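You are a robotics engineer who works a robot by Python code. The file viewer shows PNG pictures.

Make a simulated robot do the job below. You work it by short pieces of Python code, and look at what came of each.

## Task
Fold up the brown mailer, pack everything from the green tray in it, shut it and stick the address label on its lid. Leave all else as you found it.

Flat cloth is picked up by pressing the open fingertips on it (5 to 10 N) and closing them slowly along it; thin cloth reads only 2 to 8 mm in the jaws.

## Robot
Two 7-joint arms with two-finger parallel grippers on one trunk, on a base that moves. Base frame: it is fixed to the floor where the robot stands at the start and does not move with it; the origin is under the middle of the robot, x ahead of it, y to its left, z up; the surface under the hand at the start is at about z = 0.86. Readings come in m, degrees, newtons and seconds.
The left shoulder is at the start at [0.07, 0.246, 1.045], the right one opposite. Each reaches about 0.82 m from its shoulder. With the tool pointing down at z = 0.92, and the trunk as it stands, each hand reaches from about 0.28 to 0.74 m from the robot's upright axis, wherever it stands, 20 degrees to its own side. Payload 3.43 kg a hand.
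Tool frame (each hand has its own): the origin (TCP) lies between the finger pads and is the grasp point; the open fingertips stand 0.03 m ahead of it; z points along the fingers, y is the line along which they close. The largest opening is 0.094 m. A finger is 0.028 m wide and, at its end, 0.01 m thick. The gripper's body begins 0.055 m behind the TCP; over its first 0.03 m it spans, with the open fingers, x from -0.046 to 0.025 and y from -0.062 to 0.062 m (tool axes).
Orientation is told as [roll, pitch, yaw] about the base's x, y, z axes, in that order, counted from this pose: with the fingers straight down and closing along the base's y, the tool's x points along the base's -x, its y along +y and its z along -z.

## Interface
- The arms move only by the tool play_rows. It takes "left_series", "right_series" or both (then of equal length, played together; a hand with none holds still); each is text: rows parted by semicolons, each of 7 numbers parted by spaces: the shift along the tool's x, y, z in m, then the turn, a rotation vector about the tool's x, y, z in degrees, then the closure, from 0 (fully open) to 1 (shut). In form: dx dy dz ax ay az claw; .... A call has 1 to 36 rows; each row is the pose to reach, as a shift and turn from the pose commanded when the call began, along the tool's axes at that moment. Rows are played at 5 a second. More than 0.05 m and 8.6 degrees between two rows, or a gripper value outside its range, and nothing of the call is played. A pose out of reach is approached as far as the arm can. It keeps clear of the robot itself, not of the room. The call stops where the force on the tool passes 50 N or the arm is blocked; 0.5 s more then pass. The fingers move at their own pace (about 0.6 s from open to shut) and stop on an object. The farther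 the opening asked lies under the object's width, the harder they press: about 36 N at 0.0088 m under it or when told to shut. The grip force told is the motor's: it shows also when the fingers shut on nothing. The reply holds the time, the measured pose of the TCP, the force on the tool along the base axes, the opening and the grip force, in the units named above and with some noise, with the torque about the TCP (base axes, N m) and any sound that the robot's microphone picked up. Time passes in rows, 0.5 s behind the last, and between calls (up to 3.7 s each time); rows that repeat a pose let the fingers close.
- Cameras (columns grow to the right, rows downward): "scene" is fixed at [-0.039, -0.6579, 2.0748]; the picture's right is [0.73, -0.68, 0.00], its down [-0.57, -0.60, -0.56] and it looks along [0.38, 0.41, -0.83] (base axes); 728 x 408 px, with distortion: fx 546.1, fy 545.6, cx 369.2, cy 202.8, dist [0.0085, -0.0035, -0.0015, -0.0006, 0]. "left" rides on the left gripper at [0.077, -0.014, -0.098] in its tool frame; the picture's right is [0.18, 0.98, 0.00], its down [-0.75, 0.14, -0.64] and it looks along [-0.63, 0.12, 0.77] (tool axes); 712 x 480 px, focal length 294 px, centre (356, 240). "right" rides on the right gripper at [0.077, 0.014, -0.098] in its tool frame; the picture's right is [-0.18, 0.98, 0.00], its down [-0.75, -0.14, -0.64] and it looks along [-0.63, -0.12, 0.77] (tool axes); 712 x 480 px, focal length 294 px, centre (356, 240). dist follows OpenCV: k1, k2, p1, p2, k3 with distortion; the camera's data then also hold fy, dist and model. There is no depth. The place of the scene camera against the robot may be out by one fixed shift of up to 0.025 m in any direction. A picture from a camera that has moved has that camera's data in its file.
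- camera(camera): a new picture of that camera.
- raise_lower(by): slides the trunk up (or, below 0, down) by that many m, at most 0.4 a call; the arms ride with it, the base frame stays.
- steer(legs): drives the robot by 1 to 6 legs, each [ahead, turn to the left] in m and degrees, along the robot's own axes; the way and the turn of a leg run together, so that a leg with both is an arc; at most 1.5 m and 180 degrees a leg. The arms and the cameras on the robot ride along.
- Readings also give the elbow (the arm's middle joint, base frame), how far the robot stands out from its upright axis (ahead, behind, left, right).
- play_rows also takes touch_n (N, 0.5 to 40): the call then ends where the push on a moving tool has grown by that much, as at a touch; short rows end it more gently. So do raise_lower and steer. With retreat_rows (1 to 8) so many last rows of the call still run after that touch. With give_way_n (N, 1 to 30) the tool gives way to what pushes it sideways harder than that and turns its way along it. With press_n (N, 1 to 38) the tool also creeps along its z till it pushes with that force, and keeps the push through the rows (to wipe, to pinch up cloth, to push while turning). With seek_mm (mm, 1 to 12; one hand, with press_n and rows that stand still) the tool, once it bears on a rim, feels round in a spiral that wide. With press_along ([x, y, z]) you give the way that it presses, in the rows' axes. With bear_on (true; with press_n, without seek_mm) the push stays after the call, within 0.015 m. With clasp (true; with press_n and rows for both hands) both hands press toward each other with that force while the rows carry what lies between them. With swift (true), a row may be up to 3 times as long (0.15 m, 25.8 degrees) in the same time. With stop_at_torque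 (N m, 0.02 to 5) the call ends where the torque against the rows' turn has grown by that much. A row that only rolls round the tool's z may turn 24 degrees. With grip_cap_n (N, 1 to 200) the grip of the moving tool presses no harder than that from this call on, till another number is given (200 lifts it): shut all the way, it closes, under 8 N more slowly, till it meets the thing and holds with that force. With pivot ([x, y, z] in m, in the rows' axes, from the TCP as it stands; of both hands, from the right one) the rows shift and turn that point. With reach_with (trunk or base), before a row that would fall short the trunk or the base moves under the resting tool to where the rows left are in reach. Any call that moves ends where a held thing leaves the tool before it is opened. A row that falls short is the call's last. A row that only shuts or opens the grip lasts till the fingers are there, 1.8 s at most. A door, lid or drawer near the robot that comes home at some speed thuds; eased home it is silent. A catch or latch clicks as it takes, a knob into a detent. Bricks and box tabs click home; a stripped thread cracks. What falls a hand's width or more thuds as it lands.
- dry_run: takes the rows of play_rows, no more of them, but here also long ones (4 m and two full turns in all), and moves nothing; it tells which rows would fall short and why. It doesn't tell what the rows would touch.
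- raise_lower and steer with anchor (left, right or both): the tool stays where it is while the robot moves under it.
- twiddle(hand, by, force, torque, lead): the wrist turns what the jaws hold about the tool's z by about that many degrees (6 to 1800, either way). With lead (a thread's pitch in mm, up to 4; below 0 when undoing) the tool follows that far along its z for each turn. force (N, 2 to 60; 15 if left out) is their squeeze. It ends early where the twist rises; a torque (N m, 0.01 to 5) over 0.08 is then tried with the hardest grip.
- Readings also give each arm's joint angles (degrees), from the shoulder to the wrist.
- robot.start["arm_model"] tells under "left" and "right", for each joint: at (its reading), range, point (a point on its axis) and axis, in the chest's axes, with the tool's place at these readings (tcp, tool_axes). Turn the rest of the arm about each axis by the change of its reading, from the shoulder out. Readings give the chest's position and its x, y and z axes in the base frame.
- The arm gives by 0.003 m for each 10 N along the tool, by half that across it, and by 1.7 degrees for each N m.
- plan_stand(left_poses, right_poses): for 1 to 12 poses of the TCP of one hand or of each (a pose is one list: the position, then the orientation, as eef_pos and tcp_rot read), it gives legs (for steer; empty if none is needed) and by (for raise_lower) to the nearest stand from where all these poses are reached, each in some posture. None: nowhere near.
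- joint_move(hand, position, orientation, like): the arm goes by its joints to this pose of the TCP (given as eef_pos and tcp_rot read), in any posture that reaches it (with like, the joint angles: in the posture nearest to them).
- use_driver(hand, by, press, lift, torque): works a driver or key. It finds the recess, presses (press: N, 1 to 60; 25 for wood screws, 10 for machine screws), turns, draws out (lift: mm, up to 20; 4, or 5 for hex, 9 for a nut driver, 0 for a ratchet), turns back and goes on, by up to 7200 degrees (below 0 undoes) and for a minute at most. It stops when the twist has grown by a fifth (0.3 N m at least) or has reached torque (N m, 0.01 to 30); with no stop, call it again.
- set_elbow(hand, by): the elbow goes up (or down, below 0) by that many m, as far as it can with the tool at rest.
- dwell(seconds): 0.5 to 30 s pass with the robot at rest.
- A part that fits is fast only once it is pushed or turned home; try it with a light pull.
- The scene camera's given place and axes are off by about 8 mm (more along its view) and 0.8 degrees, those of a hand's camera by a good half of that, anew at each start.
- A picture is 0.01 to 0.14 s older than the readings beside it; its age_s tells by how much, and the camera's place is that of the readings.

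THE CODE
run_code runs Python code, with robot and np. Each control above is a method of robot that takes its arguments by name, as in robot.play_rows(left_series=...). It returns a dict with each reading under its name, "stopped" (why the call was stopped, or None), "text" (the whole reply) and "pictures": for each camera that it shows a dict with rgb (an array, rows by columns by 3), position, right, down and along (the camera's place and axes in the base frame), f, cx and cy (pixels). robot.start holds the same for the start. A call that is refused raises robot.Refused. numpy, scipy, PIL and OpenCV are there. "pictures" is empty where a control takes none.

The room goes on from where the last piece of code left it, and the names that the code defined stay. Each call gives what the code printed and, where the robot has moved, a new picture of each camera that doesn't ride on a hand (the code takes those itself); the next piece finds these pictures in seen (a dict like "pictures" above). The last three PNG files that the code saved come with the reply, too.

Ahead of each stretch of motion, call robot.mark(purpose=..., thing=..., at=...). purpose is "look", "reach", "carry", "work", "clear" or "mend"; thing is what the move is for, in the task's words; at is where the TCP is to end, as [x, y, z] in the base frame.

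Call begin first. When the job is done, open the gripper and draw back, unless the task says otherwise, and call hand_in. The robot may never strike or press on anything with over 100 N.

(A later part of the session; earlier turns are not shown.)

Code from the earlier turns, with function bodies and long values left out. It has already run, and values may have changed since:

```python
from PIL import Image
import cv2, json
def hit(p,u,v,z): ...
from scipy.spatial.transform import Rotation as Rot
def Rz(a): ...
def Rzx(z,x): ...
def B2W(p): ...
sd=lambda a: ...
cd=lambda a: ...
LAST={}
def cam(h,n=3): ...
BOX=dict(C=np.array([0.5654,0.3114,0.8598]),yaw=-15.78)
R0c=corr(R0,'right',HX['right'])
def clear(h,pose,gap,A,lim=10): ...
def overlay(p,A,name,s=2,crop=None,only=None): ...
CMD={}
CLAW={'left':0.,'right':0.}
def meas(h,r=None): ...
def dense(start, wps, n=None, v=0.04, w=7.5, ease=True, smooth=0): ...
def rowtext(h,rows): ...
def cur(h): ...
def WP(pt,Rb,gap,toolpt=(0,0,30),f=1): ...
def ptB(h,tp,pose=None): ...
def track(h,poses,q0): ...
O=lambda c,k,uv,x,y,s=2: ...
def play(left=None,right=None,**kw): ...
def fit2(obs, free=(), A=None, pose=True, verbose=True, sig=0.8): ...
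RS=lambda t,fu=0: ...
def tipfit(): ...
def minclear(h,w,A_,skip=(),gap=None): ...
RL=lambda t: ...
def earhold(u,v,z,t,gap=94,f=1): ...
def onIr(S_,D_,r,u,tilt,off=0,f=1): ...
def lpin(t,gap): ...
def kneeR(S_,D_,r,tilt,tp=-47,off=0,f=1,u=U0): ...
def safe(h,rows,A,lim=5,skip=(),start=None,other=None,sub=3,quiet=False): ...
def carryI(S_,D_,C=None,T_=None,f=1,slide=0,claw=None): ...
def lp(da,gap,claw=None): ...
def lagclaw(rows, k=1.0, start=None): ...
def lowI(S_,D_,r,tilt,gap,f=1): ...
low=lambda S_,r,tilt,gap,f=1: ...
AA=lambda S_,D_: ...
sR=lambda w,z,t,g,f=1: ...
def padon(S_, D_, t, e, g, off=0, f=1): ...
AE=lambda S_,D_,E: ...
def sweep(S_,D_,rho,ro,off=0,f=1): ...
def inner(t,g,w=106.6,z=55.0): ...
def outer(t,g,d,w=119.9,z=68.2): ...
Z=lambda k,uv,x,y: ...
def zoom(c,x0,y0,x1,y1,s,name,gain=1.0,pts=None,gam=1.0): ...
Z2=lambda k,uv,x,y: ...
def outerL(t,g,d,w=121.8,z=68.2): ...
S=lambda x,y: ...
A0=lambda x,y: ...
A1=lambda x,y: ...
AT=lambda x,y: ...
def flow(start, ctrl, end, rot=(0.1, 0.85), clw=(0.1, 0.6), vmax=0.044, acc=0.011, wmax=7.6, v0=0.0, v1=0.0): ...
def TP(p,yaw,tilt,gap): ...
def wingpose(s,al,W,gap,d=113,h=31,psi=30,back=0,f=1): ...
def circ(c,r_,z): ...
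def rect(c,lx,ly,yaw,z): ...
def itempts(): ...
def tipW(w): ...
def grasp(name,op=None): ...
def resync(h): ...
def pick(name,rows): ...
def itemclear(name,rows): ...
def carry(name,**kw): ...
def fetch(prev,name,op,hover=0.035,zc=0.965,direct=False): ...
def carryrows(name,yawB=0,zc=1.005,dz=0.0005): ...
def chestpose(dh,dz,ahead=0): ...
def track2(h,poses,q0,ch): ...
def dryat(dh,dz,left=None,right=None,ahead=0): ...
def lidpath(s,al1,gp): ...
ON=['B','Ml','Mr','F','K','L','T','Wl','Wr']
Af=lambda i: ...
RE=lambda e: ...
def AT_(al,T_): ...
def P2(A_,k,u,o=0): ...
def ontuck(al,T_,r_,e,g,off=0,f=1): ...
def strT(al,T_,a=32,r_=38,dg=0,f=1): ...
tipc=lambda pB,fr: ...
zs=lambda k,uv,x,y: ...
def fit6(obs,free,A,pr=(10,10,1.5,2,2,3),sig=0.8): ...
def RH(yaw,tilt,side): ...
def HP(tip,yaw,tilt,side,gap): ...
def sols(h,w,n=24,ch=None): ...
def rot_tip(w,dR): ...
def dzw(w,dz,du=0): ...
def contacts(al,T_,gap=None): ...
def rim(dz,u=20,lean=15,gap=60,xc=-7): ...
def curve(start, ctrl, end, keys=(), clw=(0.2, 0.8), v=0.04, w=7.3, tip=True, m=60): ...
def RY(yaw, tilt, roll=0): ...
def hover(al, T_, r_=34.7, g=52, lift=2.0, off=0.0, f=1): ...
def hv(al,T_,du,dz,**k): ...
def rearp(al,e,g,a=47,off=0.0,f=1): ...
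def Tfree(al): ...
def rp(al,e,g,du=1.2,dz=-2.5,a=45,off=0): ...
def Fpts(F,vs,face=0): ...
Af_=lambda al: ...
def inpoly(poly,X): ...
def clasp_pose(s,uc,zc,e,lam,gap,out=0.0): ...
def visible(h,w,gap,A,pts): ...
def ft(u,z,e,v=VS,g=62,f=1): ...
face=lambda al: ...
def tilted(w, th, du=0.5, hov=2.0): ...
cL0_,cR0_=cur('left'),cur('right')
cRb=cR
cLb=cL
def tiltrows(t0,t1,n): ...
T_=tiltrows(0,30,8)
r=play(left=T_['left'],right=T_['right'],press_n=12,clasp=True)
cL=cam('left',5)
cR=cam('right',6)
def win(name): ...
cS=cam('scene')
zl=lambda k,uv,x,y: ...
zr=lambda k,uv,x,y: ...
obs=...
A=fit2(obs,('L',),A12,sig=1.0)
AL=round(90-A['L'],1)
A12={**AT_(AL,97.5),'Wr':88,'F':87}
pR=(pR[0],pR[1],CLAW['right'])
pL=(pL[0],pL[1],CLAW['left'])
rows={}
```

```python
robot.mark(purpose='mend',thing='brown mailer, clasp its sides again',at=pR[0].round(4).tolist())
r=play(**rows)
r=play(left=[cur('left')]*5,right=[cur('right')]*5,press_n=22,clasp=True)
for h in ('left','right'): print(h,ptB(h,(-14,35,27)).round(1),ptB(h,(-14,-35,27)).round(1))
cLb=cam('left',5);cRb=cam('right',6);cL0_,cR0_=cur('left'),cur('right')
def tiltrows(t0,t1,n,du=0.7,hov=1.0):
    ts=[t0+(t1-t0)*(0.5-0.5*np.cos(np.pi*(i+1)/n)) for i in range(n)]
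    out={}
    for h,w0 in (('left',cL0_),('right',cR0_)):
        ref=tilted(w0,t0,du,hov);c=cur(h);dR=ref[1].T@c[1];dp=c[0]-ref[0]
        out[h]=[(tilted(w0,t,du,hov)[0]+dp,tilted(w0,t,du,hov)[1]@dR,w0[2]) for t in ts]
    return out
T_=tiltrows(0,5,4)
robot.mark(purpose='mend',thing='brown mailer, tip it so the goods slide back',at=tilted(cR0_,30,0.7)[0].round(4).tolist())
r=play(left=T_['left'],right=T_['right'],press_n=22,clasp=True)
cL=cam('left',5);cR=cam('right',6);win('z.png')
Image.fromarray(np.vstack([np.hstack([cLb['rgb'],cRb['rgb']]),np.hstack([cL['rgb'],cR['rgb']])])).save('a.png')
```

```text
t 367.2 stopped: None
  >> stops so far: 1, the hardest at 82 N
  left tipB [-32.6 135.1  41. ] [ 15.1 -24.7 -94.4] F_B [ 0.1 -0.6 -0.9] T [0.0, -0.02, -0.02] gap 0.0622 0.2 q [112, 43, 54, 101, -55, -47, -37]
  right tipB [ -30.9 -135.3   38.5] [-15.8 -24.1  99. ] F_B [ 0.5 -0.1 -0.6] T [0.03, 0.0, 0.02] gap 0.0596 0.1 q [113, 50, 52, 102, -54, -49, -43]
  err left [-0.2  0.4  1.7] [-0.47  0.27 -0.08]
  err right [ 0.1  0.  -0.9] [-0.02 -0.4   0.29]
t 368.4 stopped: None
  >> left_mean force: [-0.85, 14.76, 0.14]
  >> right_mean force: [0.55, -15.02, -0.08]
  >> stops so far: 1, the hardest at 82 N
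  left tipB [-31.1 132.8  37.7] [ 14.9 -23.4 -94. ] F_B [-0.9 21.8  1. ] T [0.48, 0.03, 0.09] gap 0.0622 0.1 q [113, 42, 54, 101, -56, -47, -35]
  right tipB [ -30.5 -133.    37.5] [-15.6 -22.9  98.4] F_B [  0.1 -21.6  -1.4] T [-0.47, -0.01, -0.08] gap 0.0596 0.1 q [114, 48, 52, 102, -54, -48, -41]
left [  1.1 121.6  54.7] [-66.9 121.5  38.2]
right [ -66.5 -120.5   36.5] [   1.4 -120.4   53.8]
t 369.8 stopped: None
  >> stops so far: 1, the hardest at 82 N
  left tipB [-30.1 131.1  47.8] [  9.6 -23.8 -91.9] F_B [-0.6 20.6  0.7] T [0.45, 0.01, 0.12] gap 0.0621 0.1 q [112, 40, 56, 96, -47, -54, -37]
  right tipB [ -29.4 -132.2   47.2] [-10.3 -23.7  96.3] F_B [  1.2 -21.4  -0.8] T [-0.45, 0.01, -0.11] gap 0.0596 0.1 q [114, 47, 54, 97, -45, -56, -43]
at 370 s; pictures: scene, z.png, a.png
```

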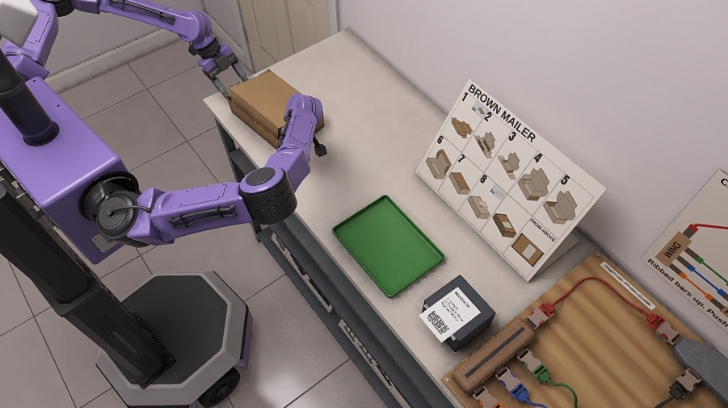

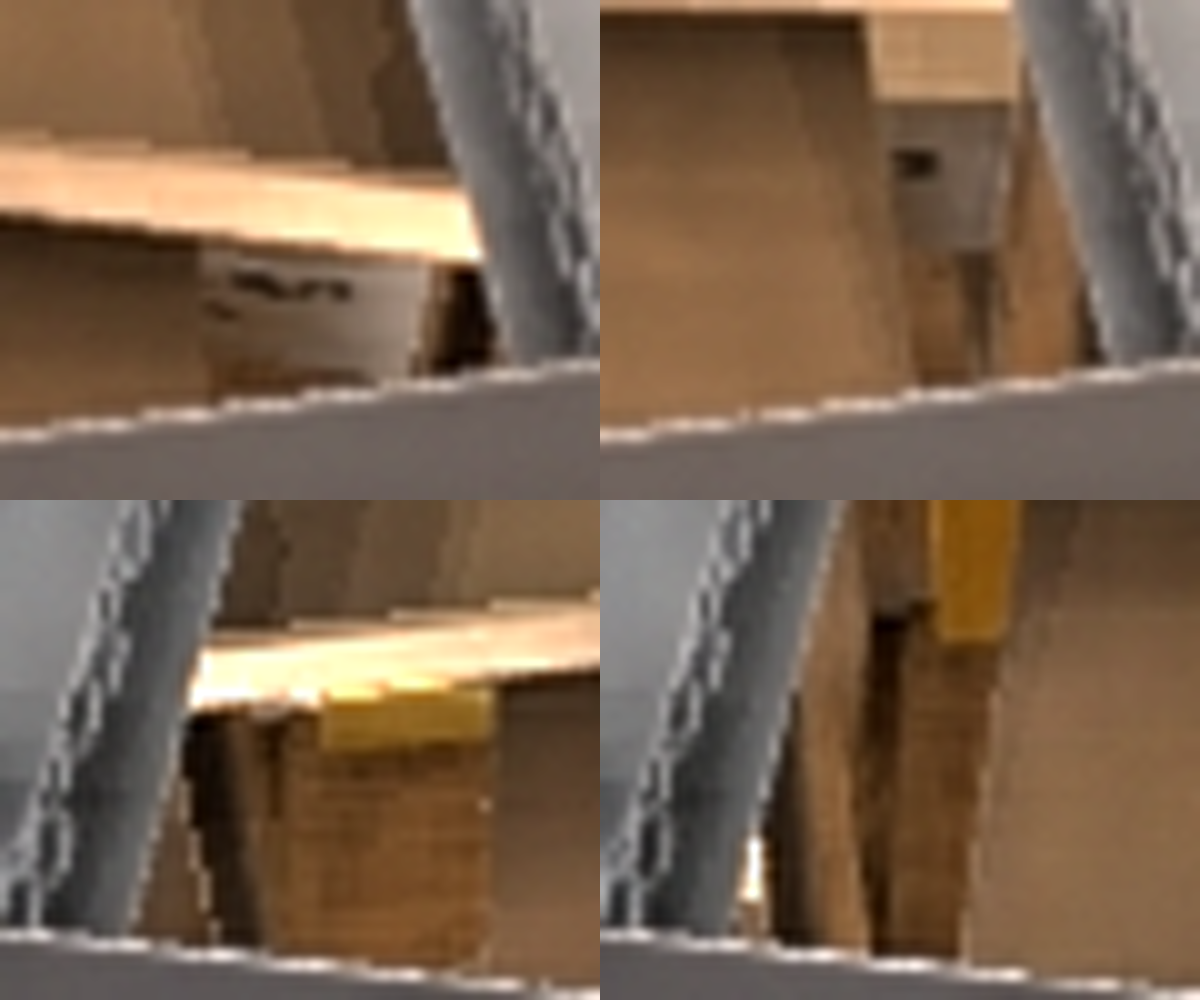

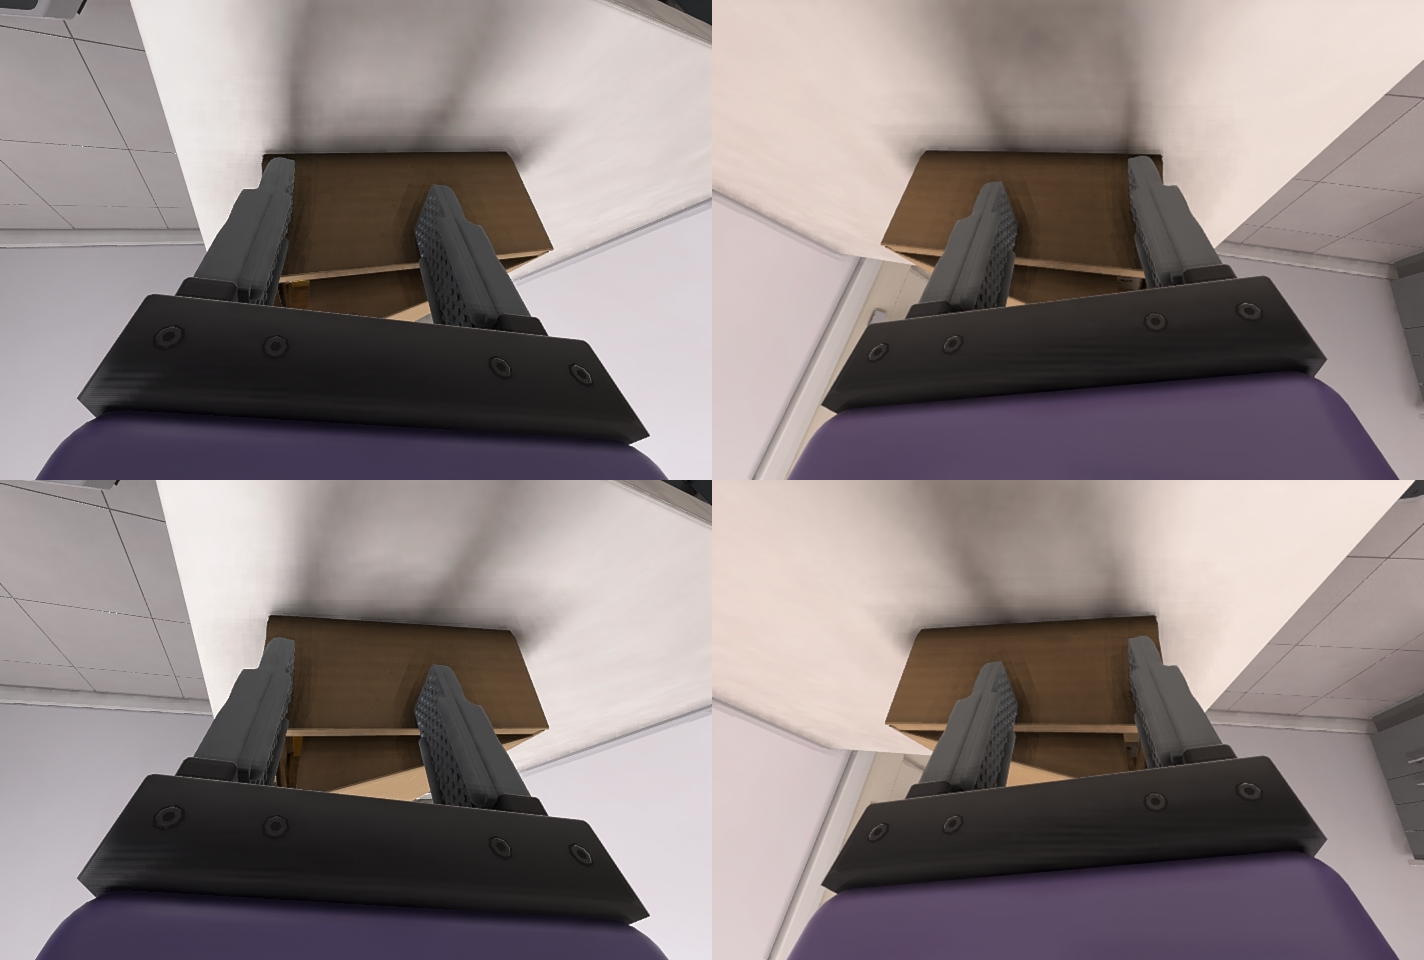

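```python
obs=[O(cL,'Sl',(-77.5,118.8,-2.6),269,136,1),O(cL,'Sl',(77.5,118.8,-2.6),511,150,1),O(cL,'Sl',(77.5,187.8,-2.6),550,247,1),O(cR,'Sr',(-77.5,-118.8,-2.6),444,135,1),O(cR,'Sr',(77.5,-118.8,-2.6),209,149,1),O(cR,'Sr',(77.5,-187.8,-2.6),173,243,1)]
x=fit6(obs,('L',),A12,pr=(10,10,3,3,5,3))
def padL(u,zc,e,lam,out=0.0,g=94):
    z=np.array([cd(e)*cd(lam),-sd(lam),-sd(e)*cd(lam)]);x=np.array([-sd(e),0,-cd(e)])
    return WP((u,121.3+out,zc),Rzx(z,x),g,(0,g/2,30))
pL=padL(-45,45,72,47,out=3)[:3];pR=clasp_pose(-1,-34,50,76,25,59,out=1.0);pR=(pR[0],pR[1],CLAW['right'])
print(clear('left',pL[:2],94,A12,20)[:8],ptB('left',(0,-47,30),pL),ptB('left',(0,0,30),pL))
t0=ptB('left',(0,0,30));t1=ptB('left',(0,0,30),pL)
rL=curve(cur('left'),[B2W(t0+[0,40,5]),B2W((-50,185,115)),B2W(t1+[0,25,25])],pL,[(0.12,cur('left')[1]),(0.72,pL[1])],clw=(0.35,0.7),v=0.025)
rR=dense(cur('right'),[dzw(clasp_pose(-1,-32,54,80,25,59,out=4),0)[:2]+(CLAW['right'],),pR],n=6)
safe('left',rL[1:],A12,lim=12,start=rL[1]);print(safe('left',rL[1:-2],A12,lim=14,start=rL[1],quiet=True)[:3])
tr=track('left',rL+[tilted(pL,t,0.7,1) for t in (15,30,45)],LAST['left_joint angles']);print([t[0] for t in tr[3::4]],tr[-3:])
play(left=rL,right=rR,dry=True)
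print(robot.dry_run(left_series=rowtext('left',rL[::3]+[pL]+[tilted(pL,t,0.7,1) for t in (15,30,40,47)]))['text'])
```

```text
d [ 2.2  1.1 -0.6  0.4  0.   0.2] {'L': np.float64(79.0)} dv [ 0.7 -2.3  0.4 -0.7  2.6 -0.4] res [0.7 2.2 0.4 0.7 1.5 1.3]
[(5.5, 'f+', 'Sl'), (8.3, 'f+', 'FEl'), (10.6, 'f-', 'L'), (10.6, 'f-', 'T'), (12.0, 'f+', 'Il'), (14.1, 'f+', 'Wl'), (17.8, 'f+', 'Ml')] [-66.2441  60.1922 110.3825] [-55.622   92.2461  77.6913]
15 rows [((5.5, np.float64(15.0), 94), ('f+', 'Sl')), ((8.3, np.float64(15.0), 94), ('f+', 'FEl')), ((10.6, np.float64(15.0), 94), ('f-', 'L')), ((10.6, np.float64(15.0), 94), ('f-', 'T'))]
[]
[[113, 47, 55, 96, -37, -57, -30], [117, 52, 53, 99, -27, -55, -12], [119, 54, 49, 104, -23, -43, 6], [116, 47, 48, 107, -24, -29, 13]] [([117, 42, 51, 94, -8, -51, 25], np.float64(0.0)), ([114, 34, 53, 78, 7, -73, 38], np.float64(0.0)), ([107, 24, 55, 56, 22, -97, 55], np.float64(0.1))]
dry 16 rows: every row is in reach
every row is in reach
at 370 s; pictures: scene
```

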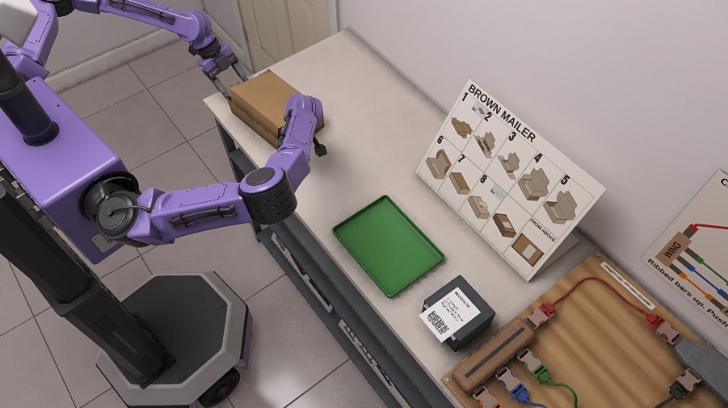

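```python
BOX['C']=BOX['C']+Rz(BOX['yaw'])@np.array([0.002,0.0005,0])
RB=Rz(BOX['yaw'])
for h,s in (('left',1),('right',-1)):
    CMD[h]=(CMD[h][0]+RB@np.array([0,-s*0.0045,0]),Rot.from_rotvec(RB@np.array([-s*np.radians(1.0),0,0])).as_matrix()@CMD[h][1])
pL=padL(-45,45,72,47,out=2.5)[:3];pR=clasp_pose(-1,-34,50,76,25,59,out=2.0);pR=(pR[0],pR[1],CLAW['right'])
t0=ptB('left',(0,0,30));t1=ptB('left',(0,0,30),pL)
rL=curve(cur('left'),[B2W(t0+[0,45,5]),B2W((-50,185,115)),B2W(t1+[0,25,25])],pL,[(0.12,cur('left')[1]),(0.72,pL[1])],clw=(0.35,0.7),v=0.025)
rR=dense(cur('right'),[clasp_pose(-1,-32,54,80,25,59,out=4)[:2]+(CLAW['right'],),pR],n=6)
robot.mark(purpose='mend',thing='brown mailer, clasp it with a pad',at=pL[0].round(4).tolist())
r=play(left=rL,right=rR)
cL=cam('left',3);cR=cam('right',3);cS=cam('scene')
overlay(cL,A12,'l.png',2,only=ON+['Sl']);overlay(cS,A12,'s.png',7,(170,20,370,170),only=ON)
print(ptB('left',(0,47,30),meas('left')),ptB('left',(0,-47,30),meas('left')))
```

```text
t 373.4 stopped: None
  >> stops so far: 1, the hardest at 82 N
  left tipB [-56.9  89.9  79.7] [-47.  -18.    2.1] F_B [1.5 0.7 0. ] T [0.04, 0.01, 0.01] gap 0.094 0.1 q [116, 47, 48, 106, -23, -28, 12]
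  right tipB [ -32.8 -131.4   42.8] [-15.3 -24.2  98.8] F_B [-0.3 -0.8  0.1] T [-0.02, 0.02, 0.02] gap 0.0596 0.0 q [114, 49, 52, 101, -52, -49, -43]
  err left [-1.1 -1.9  1.6] [-0.04  0.04  0.08]
  err right [-1.   3.6  0.2] [-0.01  0.07  0.38]
[-46.1651 121.8448  46.6009] [-67.275   57.7503 112.04  ]
at 373 s; pictures: scene, l.png, s.png
```

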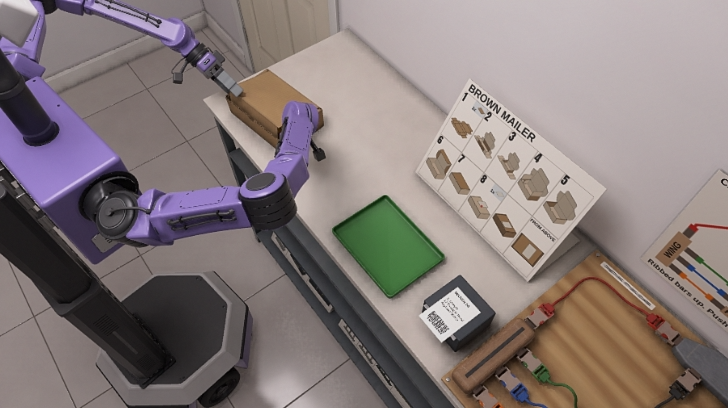

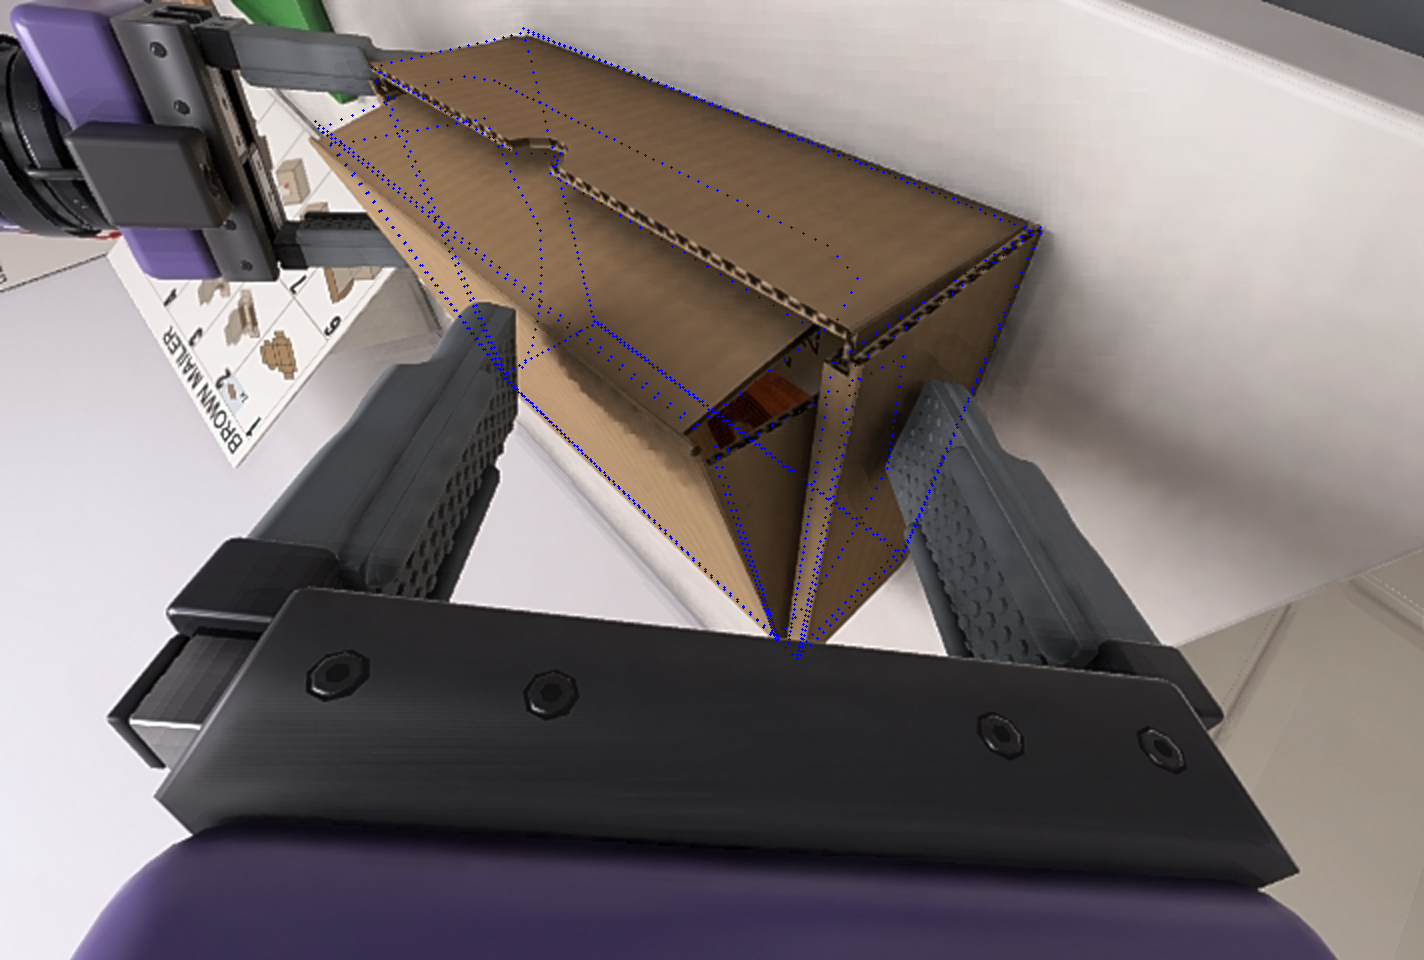

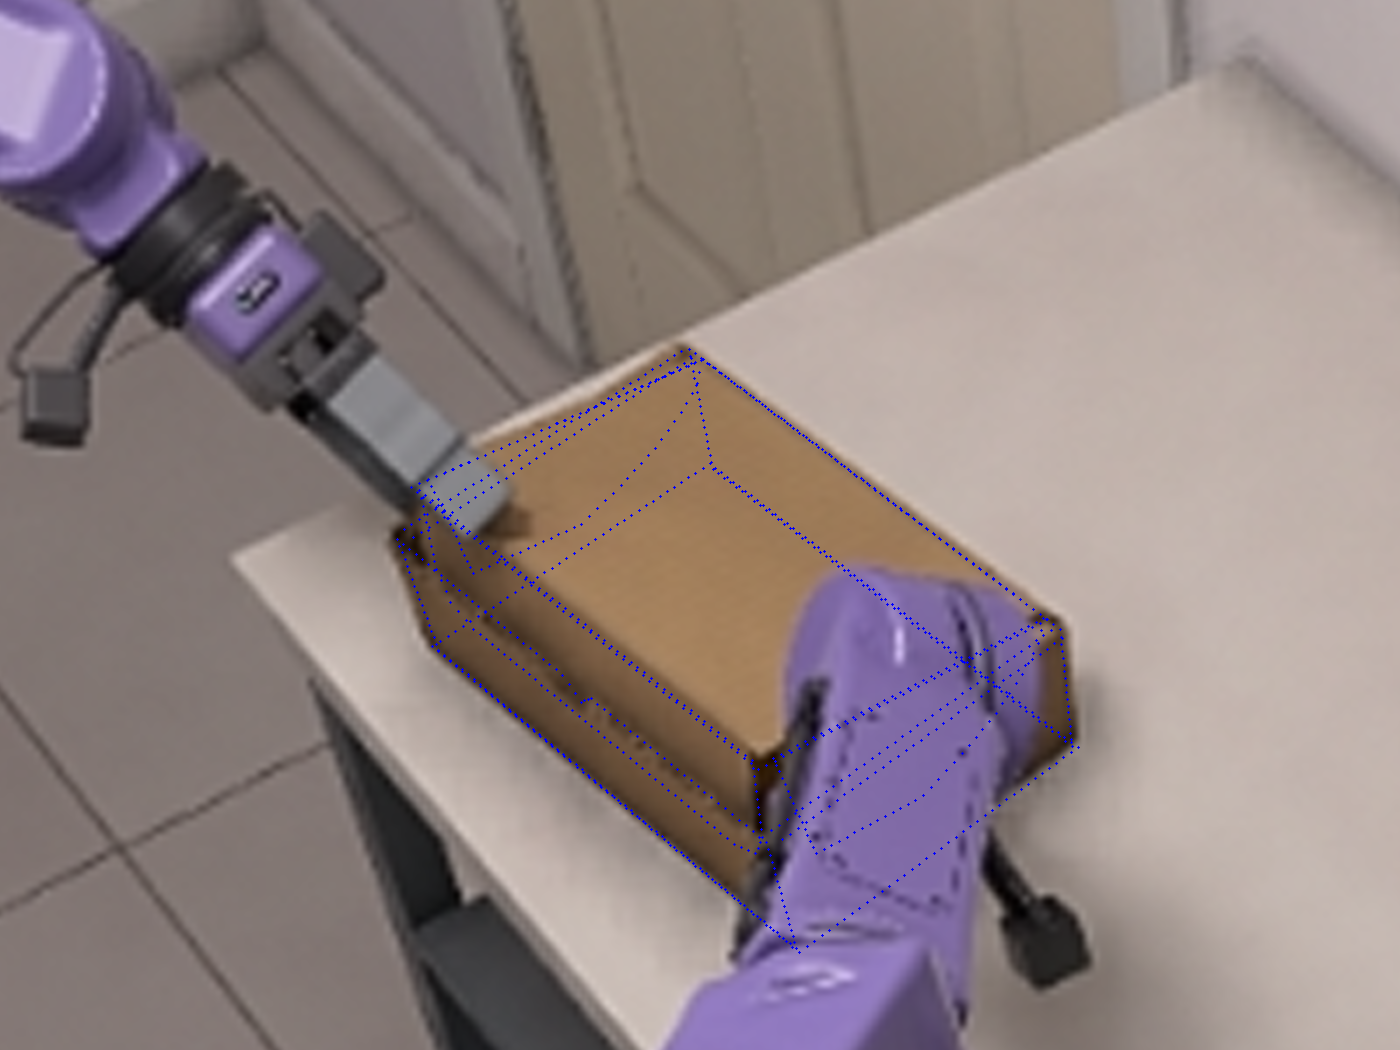

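```python
r=play(left=[cur('left')]*4,right=[cur('right')]*4,press_n=16,clasp=True)
cLb=cam('left',5);cRb=cam('right',6);cL0_,cR0_=cur('left'),cur('right')
T_=tiltrows(0,5,3)
robot.mark(purpose='mend',thing='brown mailer, tip it so the goods slide back',at=tilted(cR0_,30,0.7)[0].round(4).tolist())
r=play(left=T_['left'],right=T_['right'],press_n=16,clasp=True)
cL=cam('left',5);cR=cam('right',6)
Image.fromarray(np.vstack([np.hstack([cLb['rgb'],cRb['rgb']]),np.hstack([cL['rgb'],cR['rgb']])])).save('a.png')
```

```text
t 374.6 stopped: None
  >> left_mean force: [-1.28, 11.02, 1.95]
  >> right_mean force: [0.6, -10.78, 0.04]
  >> stops so far: 1, the hardest at 82 N
  left tipB [-55.6  86.7  77.3] [-45.5 -17.9   2.2] F_B [-1.1 14.3  2.6] T [0.71, 0.03, 0.21] gap 0.094 0.3 q [118, 45, 46, 106, -24, -27, 14]
  right tipB [ -32.5 -130.4   43. ] [-15.2 -23.6  98.6] F_B [  0.6 -13.6   0.2] T [-0.33, -0.02, -0.07] gap 0.0596 0.0 q [115, 48, 52, 102, -53, -49, -42]
t 375.7 stopped: None
  >> stops so far: 1, the hardest at 82 N
  left tipB [-49.3  87.6  88.2] [-45.4 -12.9   1.9] F_B [ 0.4 15.3 -1.6] T [0.81, 0.01, 0.26] gap 0.094 0.4 q [118, 43, 47, 102, -18, -35, 18]
  right tipB [ -30.4 -130.    53.9] [ -9.7 -23.9  96.3] F_B [ -0.  -15.6  -0.9] T [-0.33, -0.02, 0.07] gap 0.0596 0.1 q [114, 46, 53, 97, -44, -56, -43]
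at 376 s; pictures: scene, a.png
```

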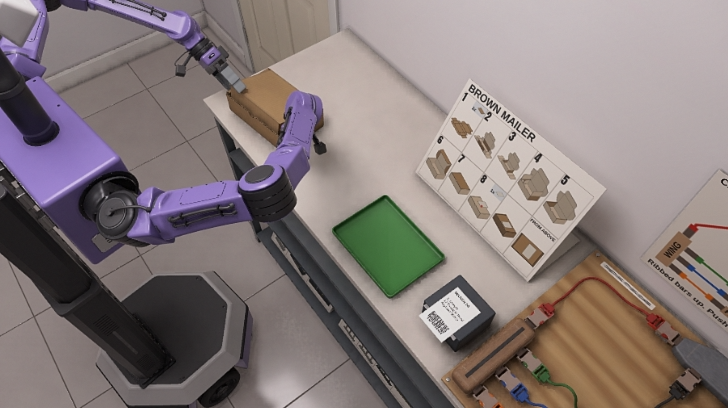

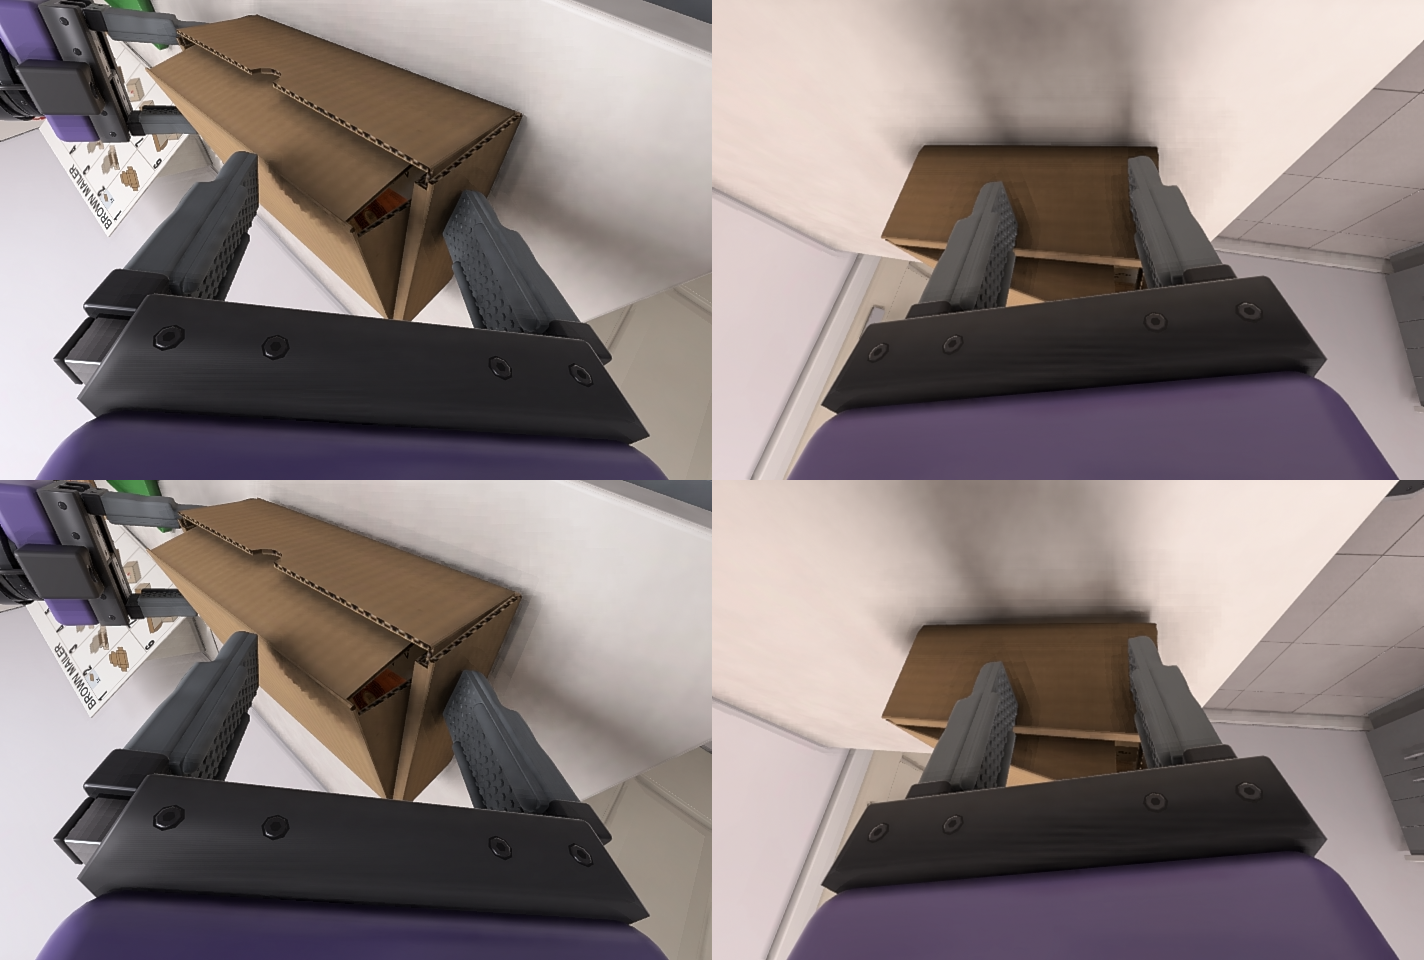

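```python
T_=tiltrows(5,31,10);play(left=T_['left'],right=T_['right'],dry=True)
r=play(left=T_['left'],right=T_['right'],press_n=16,clasp=True)
cL=cam('left',5);cR=cam('right',6)
def win(name):
    a=[cv2.resize(np.clip(c['rgb'][y:y+60,x:x+75]*2.2,0,255).astype(np.uint8),None,fx=8,fy=8,interpolation=cv2.INTER_CUBIC) for c,x,y in ((cRb,375,240),(cR,375,240),(cLb,342,172),(cL,342,172))]
    Image.fromarray(np.vstack([np.hstack(a[:2]),np.hstack(a[2:])])).save(name)
win('z.png');Image.fromarray(np.hstack([cL['rgb'],cR['rgb']])).save('a.png')
```

```text
dry 10 rows: every row is in reach
t 378.1 stopped: None
  >> stops so far: 1, the hardest at 82 N
  left tipB [-23.7  88.7 137. ] [-45.1  12.8   1.5] F_B [-0.2 15.6 -1.3] T [0.89, 0.05, -0.02] gap 0.094 0.7 q [114, 30, 52, 75, 8, -76, 40]
  right tipB [ -22.1 -130.4   95.8] [ 18.7 -23.   85. ] F_B [  0.8 -15.6   1. ] T [-0.37, -0.03, 0.12] gap 0.0596 0.0 q [109, 30, 56, 66, -6, -97, -36]
at 378 s; pictures: scene, z.png, a.png
```

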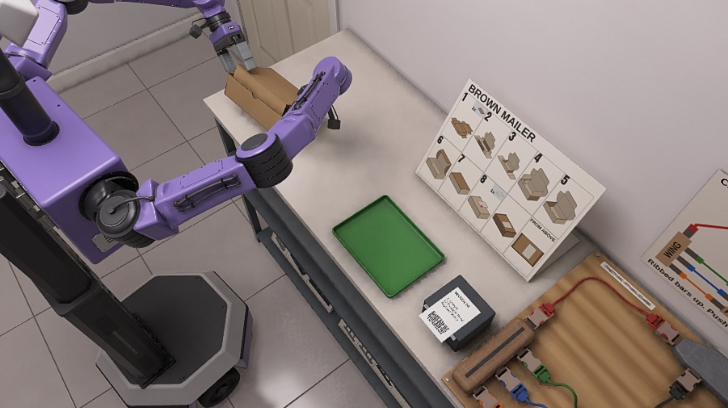

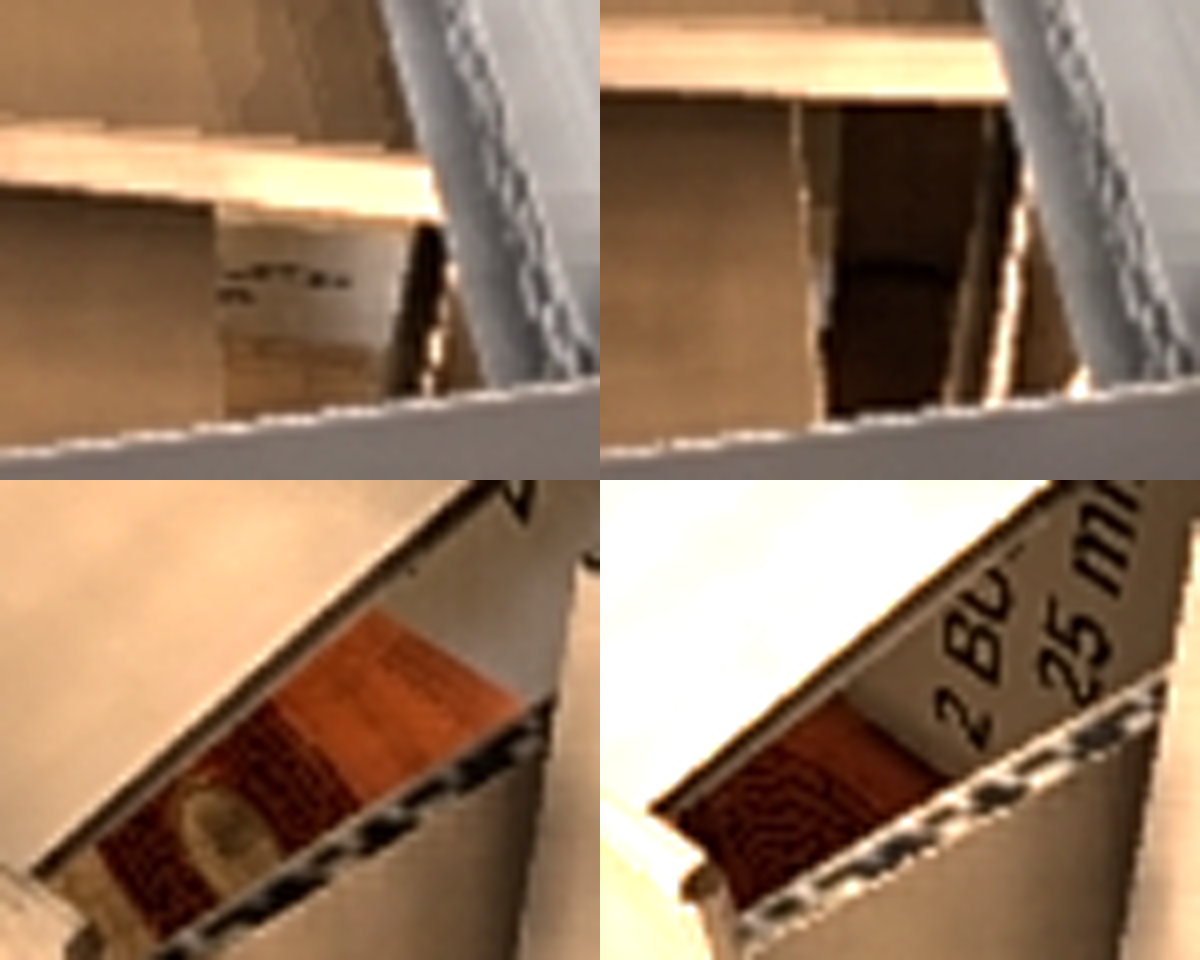

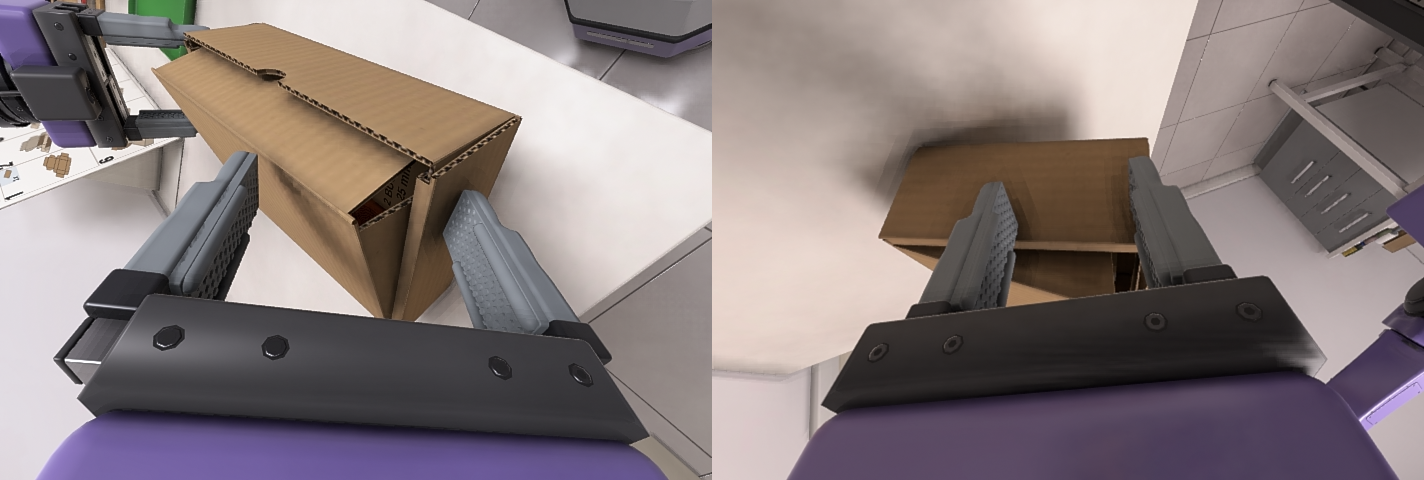

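```python
T_=tiltrows(31,0,11)
robot.mark(purpose='mend',thing='brown mailer, set it level again',at=T_['right'][-1][0].round(4).tolist())
r=play(left=T_['left'],right=T_['right'],press_n=14,clasp=True)
cL=cam('left',5);cR=cam('right',6);cS=cam('scene');win('z.png')
overlay(cL,A12,'l.png',2,only=ON+['Sl']);overlay(cR,A12,'r.png',2,only=ON+['Sr'])
```

```text
t 380.8 stopped: None
  >> stops so far: 1, the hardest at 82 N
  left tipB [-54.9  88.   77.8] [-45.5 -17.9   2.2] F_B [-0.1 14.2  3.8] T [0.75, 0.04, 0.26] gap 0.094 0.3 q [119, 44, 44, 106, -21, -27, 12]
  right tipB [ -33.5 -130.5   42.7] [-15.2 -23.2  98.7] F_B [ -0.1 -14.2   1.3] T [-0.31, 0.0, 0.04] gap 0.0596 0.0 q [117, 47, 49, 101, -50, -48, -44]
at 381 s; pictures: scene, z.png, l.png, r.png
```

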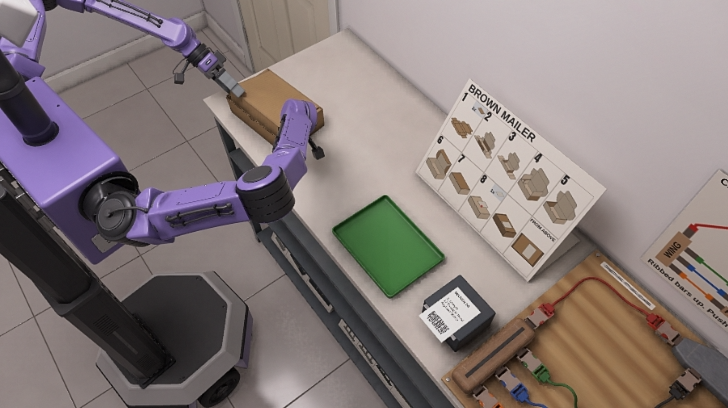

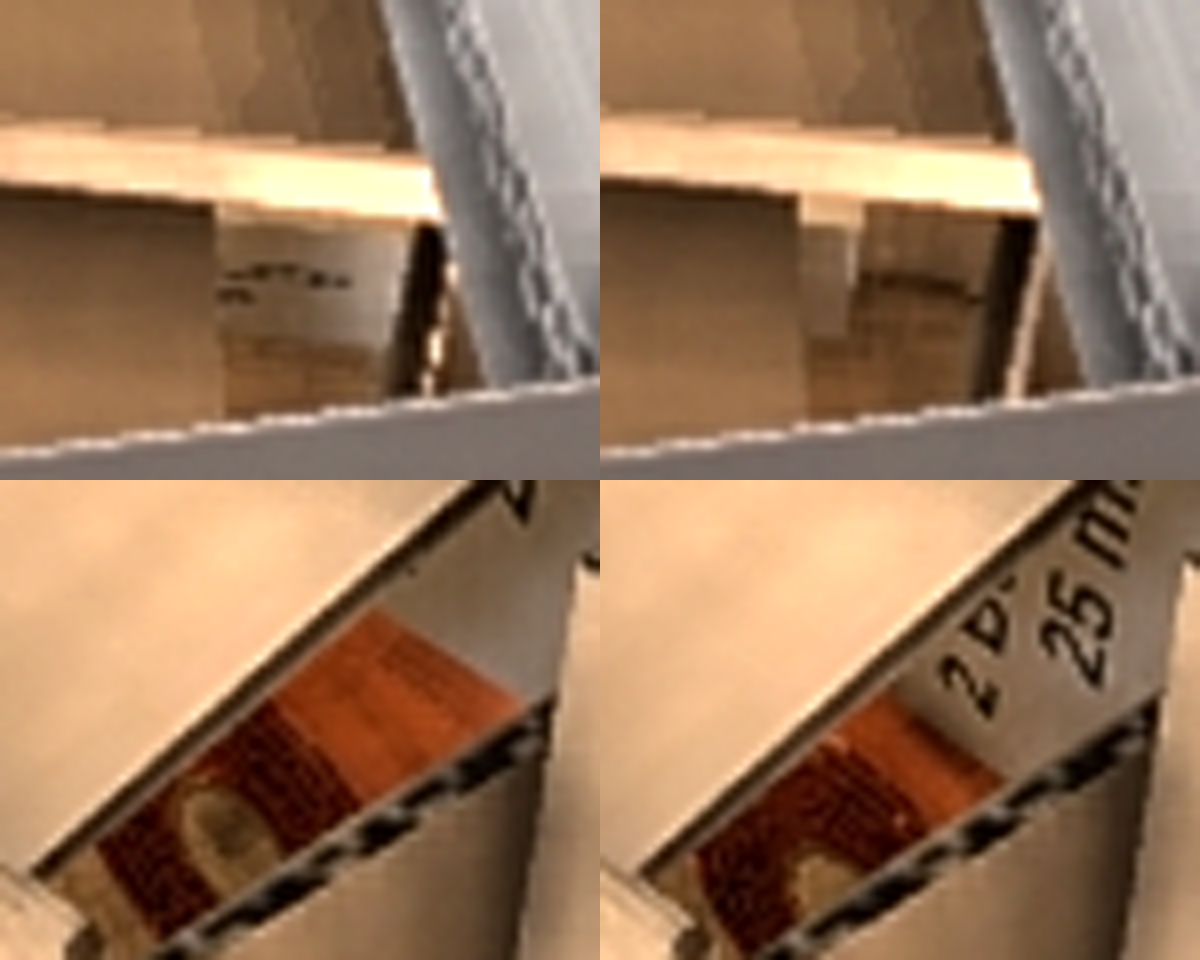

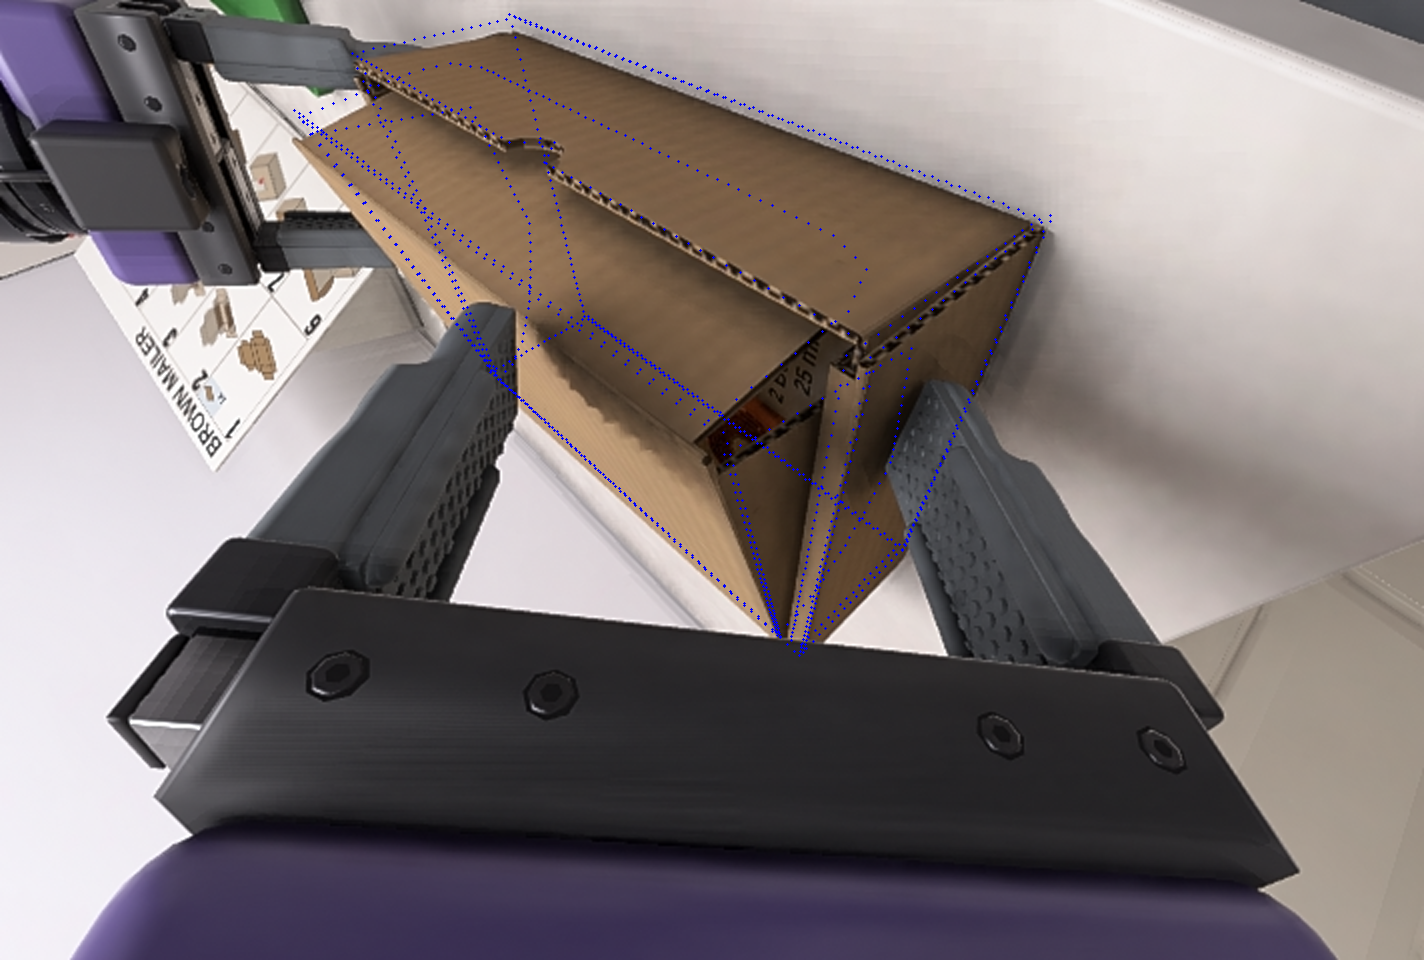

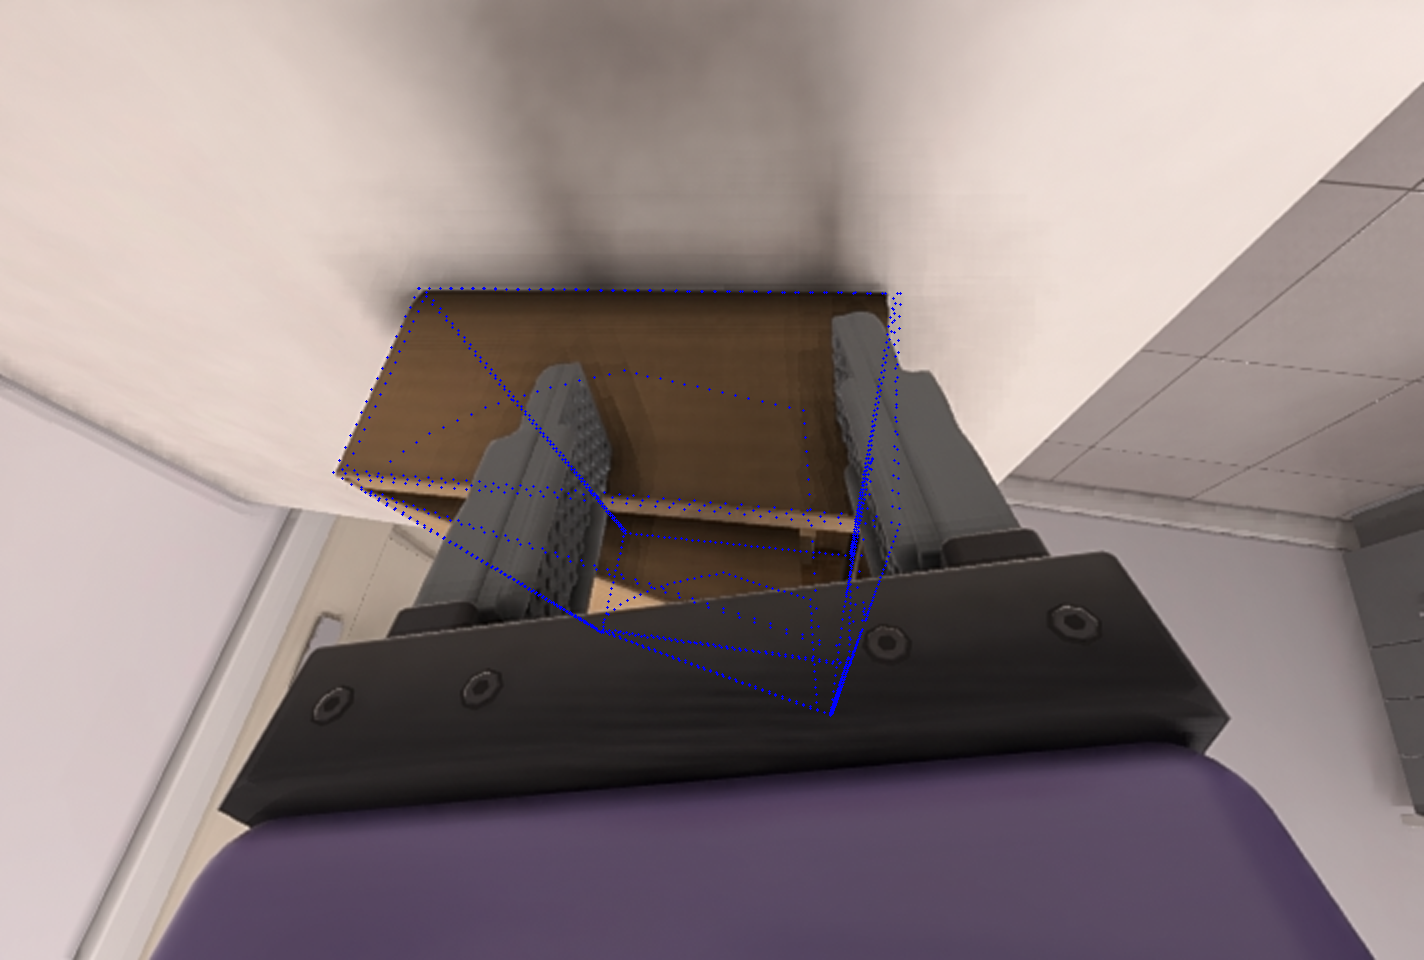

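```python
obs=[O(cR,'Sr',(-77.5,-118.8,-2.6),886,292),O(cR,'Sr',(77.5,-118.8,-2.6),421,291),O(cR,'Sr',(77.5,-187.8,-2.6),337,474),O(cL,'Sl',(-77.5,118.8,-2.6),1044,234),O(cL,'Sl',(-77.5,187.8,-2.6),858,372),O(cL,'L',(297,107.5,-2.6),700,460),O(cL,'L',(297,-107.5,-2.6),293,141),O(cL,'F',(-145.3,116,-2.6),862,336),O(cL,'F',(-145.3,-116,-2.6),352,65),O(cL,'F',(-76.7,-116,-2.6),510,32)]
A=fit2(obs,('L','F'),A12,sig=1.0);AL=round(90-A['L'],1);A12={**AT_(AL,97),'Wr':88,'F':A['F']}
cS=cam('scene',8);zoom(cS,405,262,515,362,11,'s.png',gain=1.1);zoom(R0c,0,55,240,270,5,'r.png',gain=1.3);zoom(cS,410,70,615,290,6,'t.png')
print([hit(cS,*p,0.8597).round(3) for p in ((416,173),(530,281),(578,240))])
```

```text
d [3.5 2.8 1.1] box {'C': array([0.5261, 0.3144, 0.8612]), 'yaw': 3.106505195814946} {'L': 78.4, 'F': 85.1} res [0.3 1.4 0.6 0.7 5.3 0.9 0.3 3.2 0.8 2.4]
[array([ 0.677, -0.106,  0.86 ]), array([ 0.639, -0.524,  0.86 ]), array([ 0.82 , -0.538,  0.86 ])]
at 381 s; pictures: s.png, r.png, t.png
```

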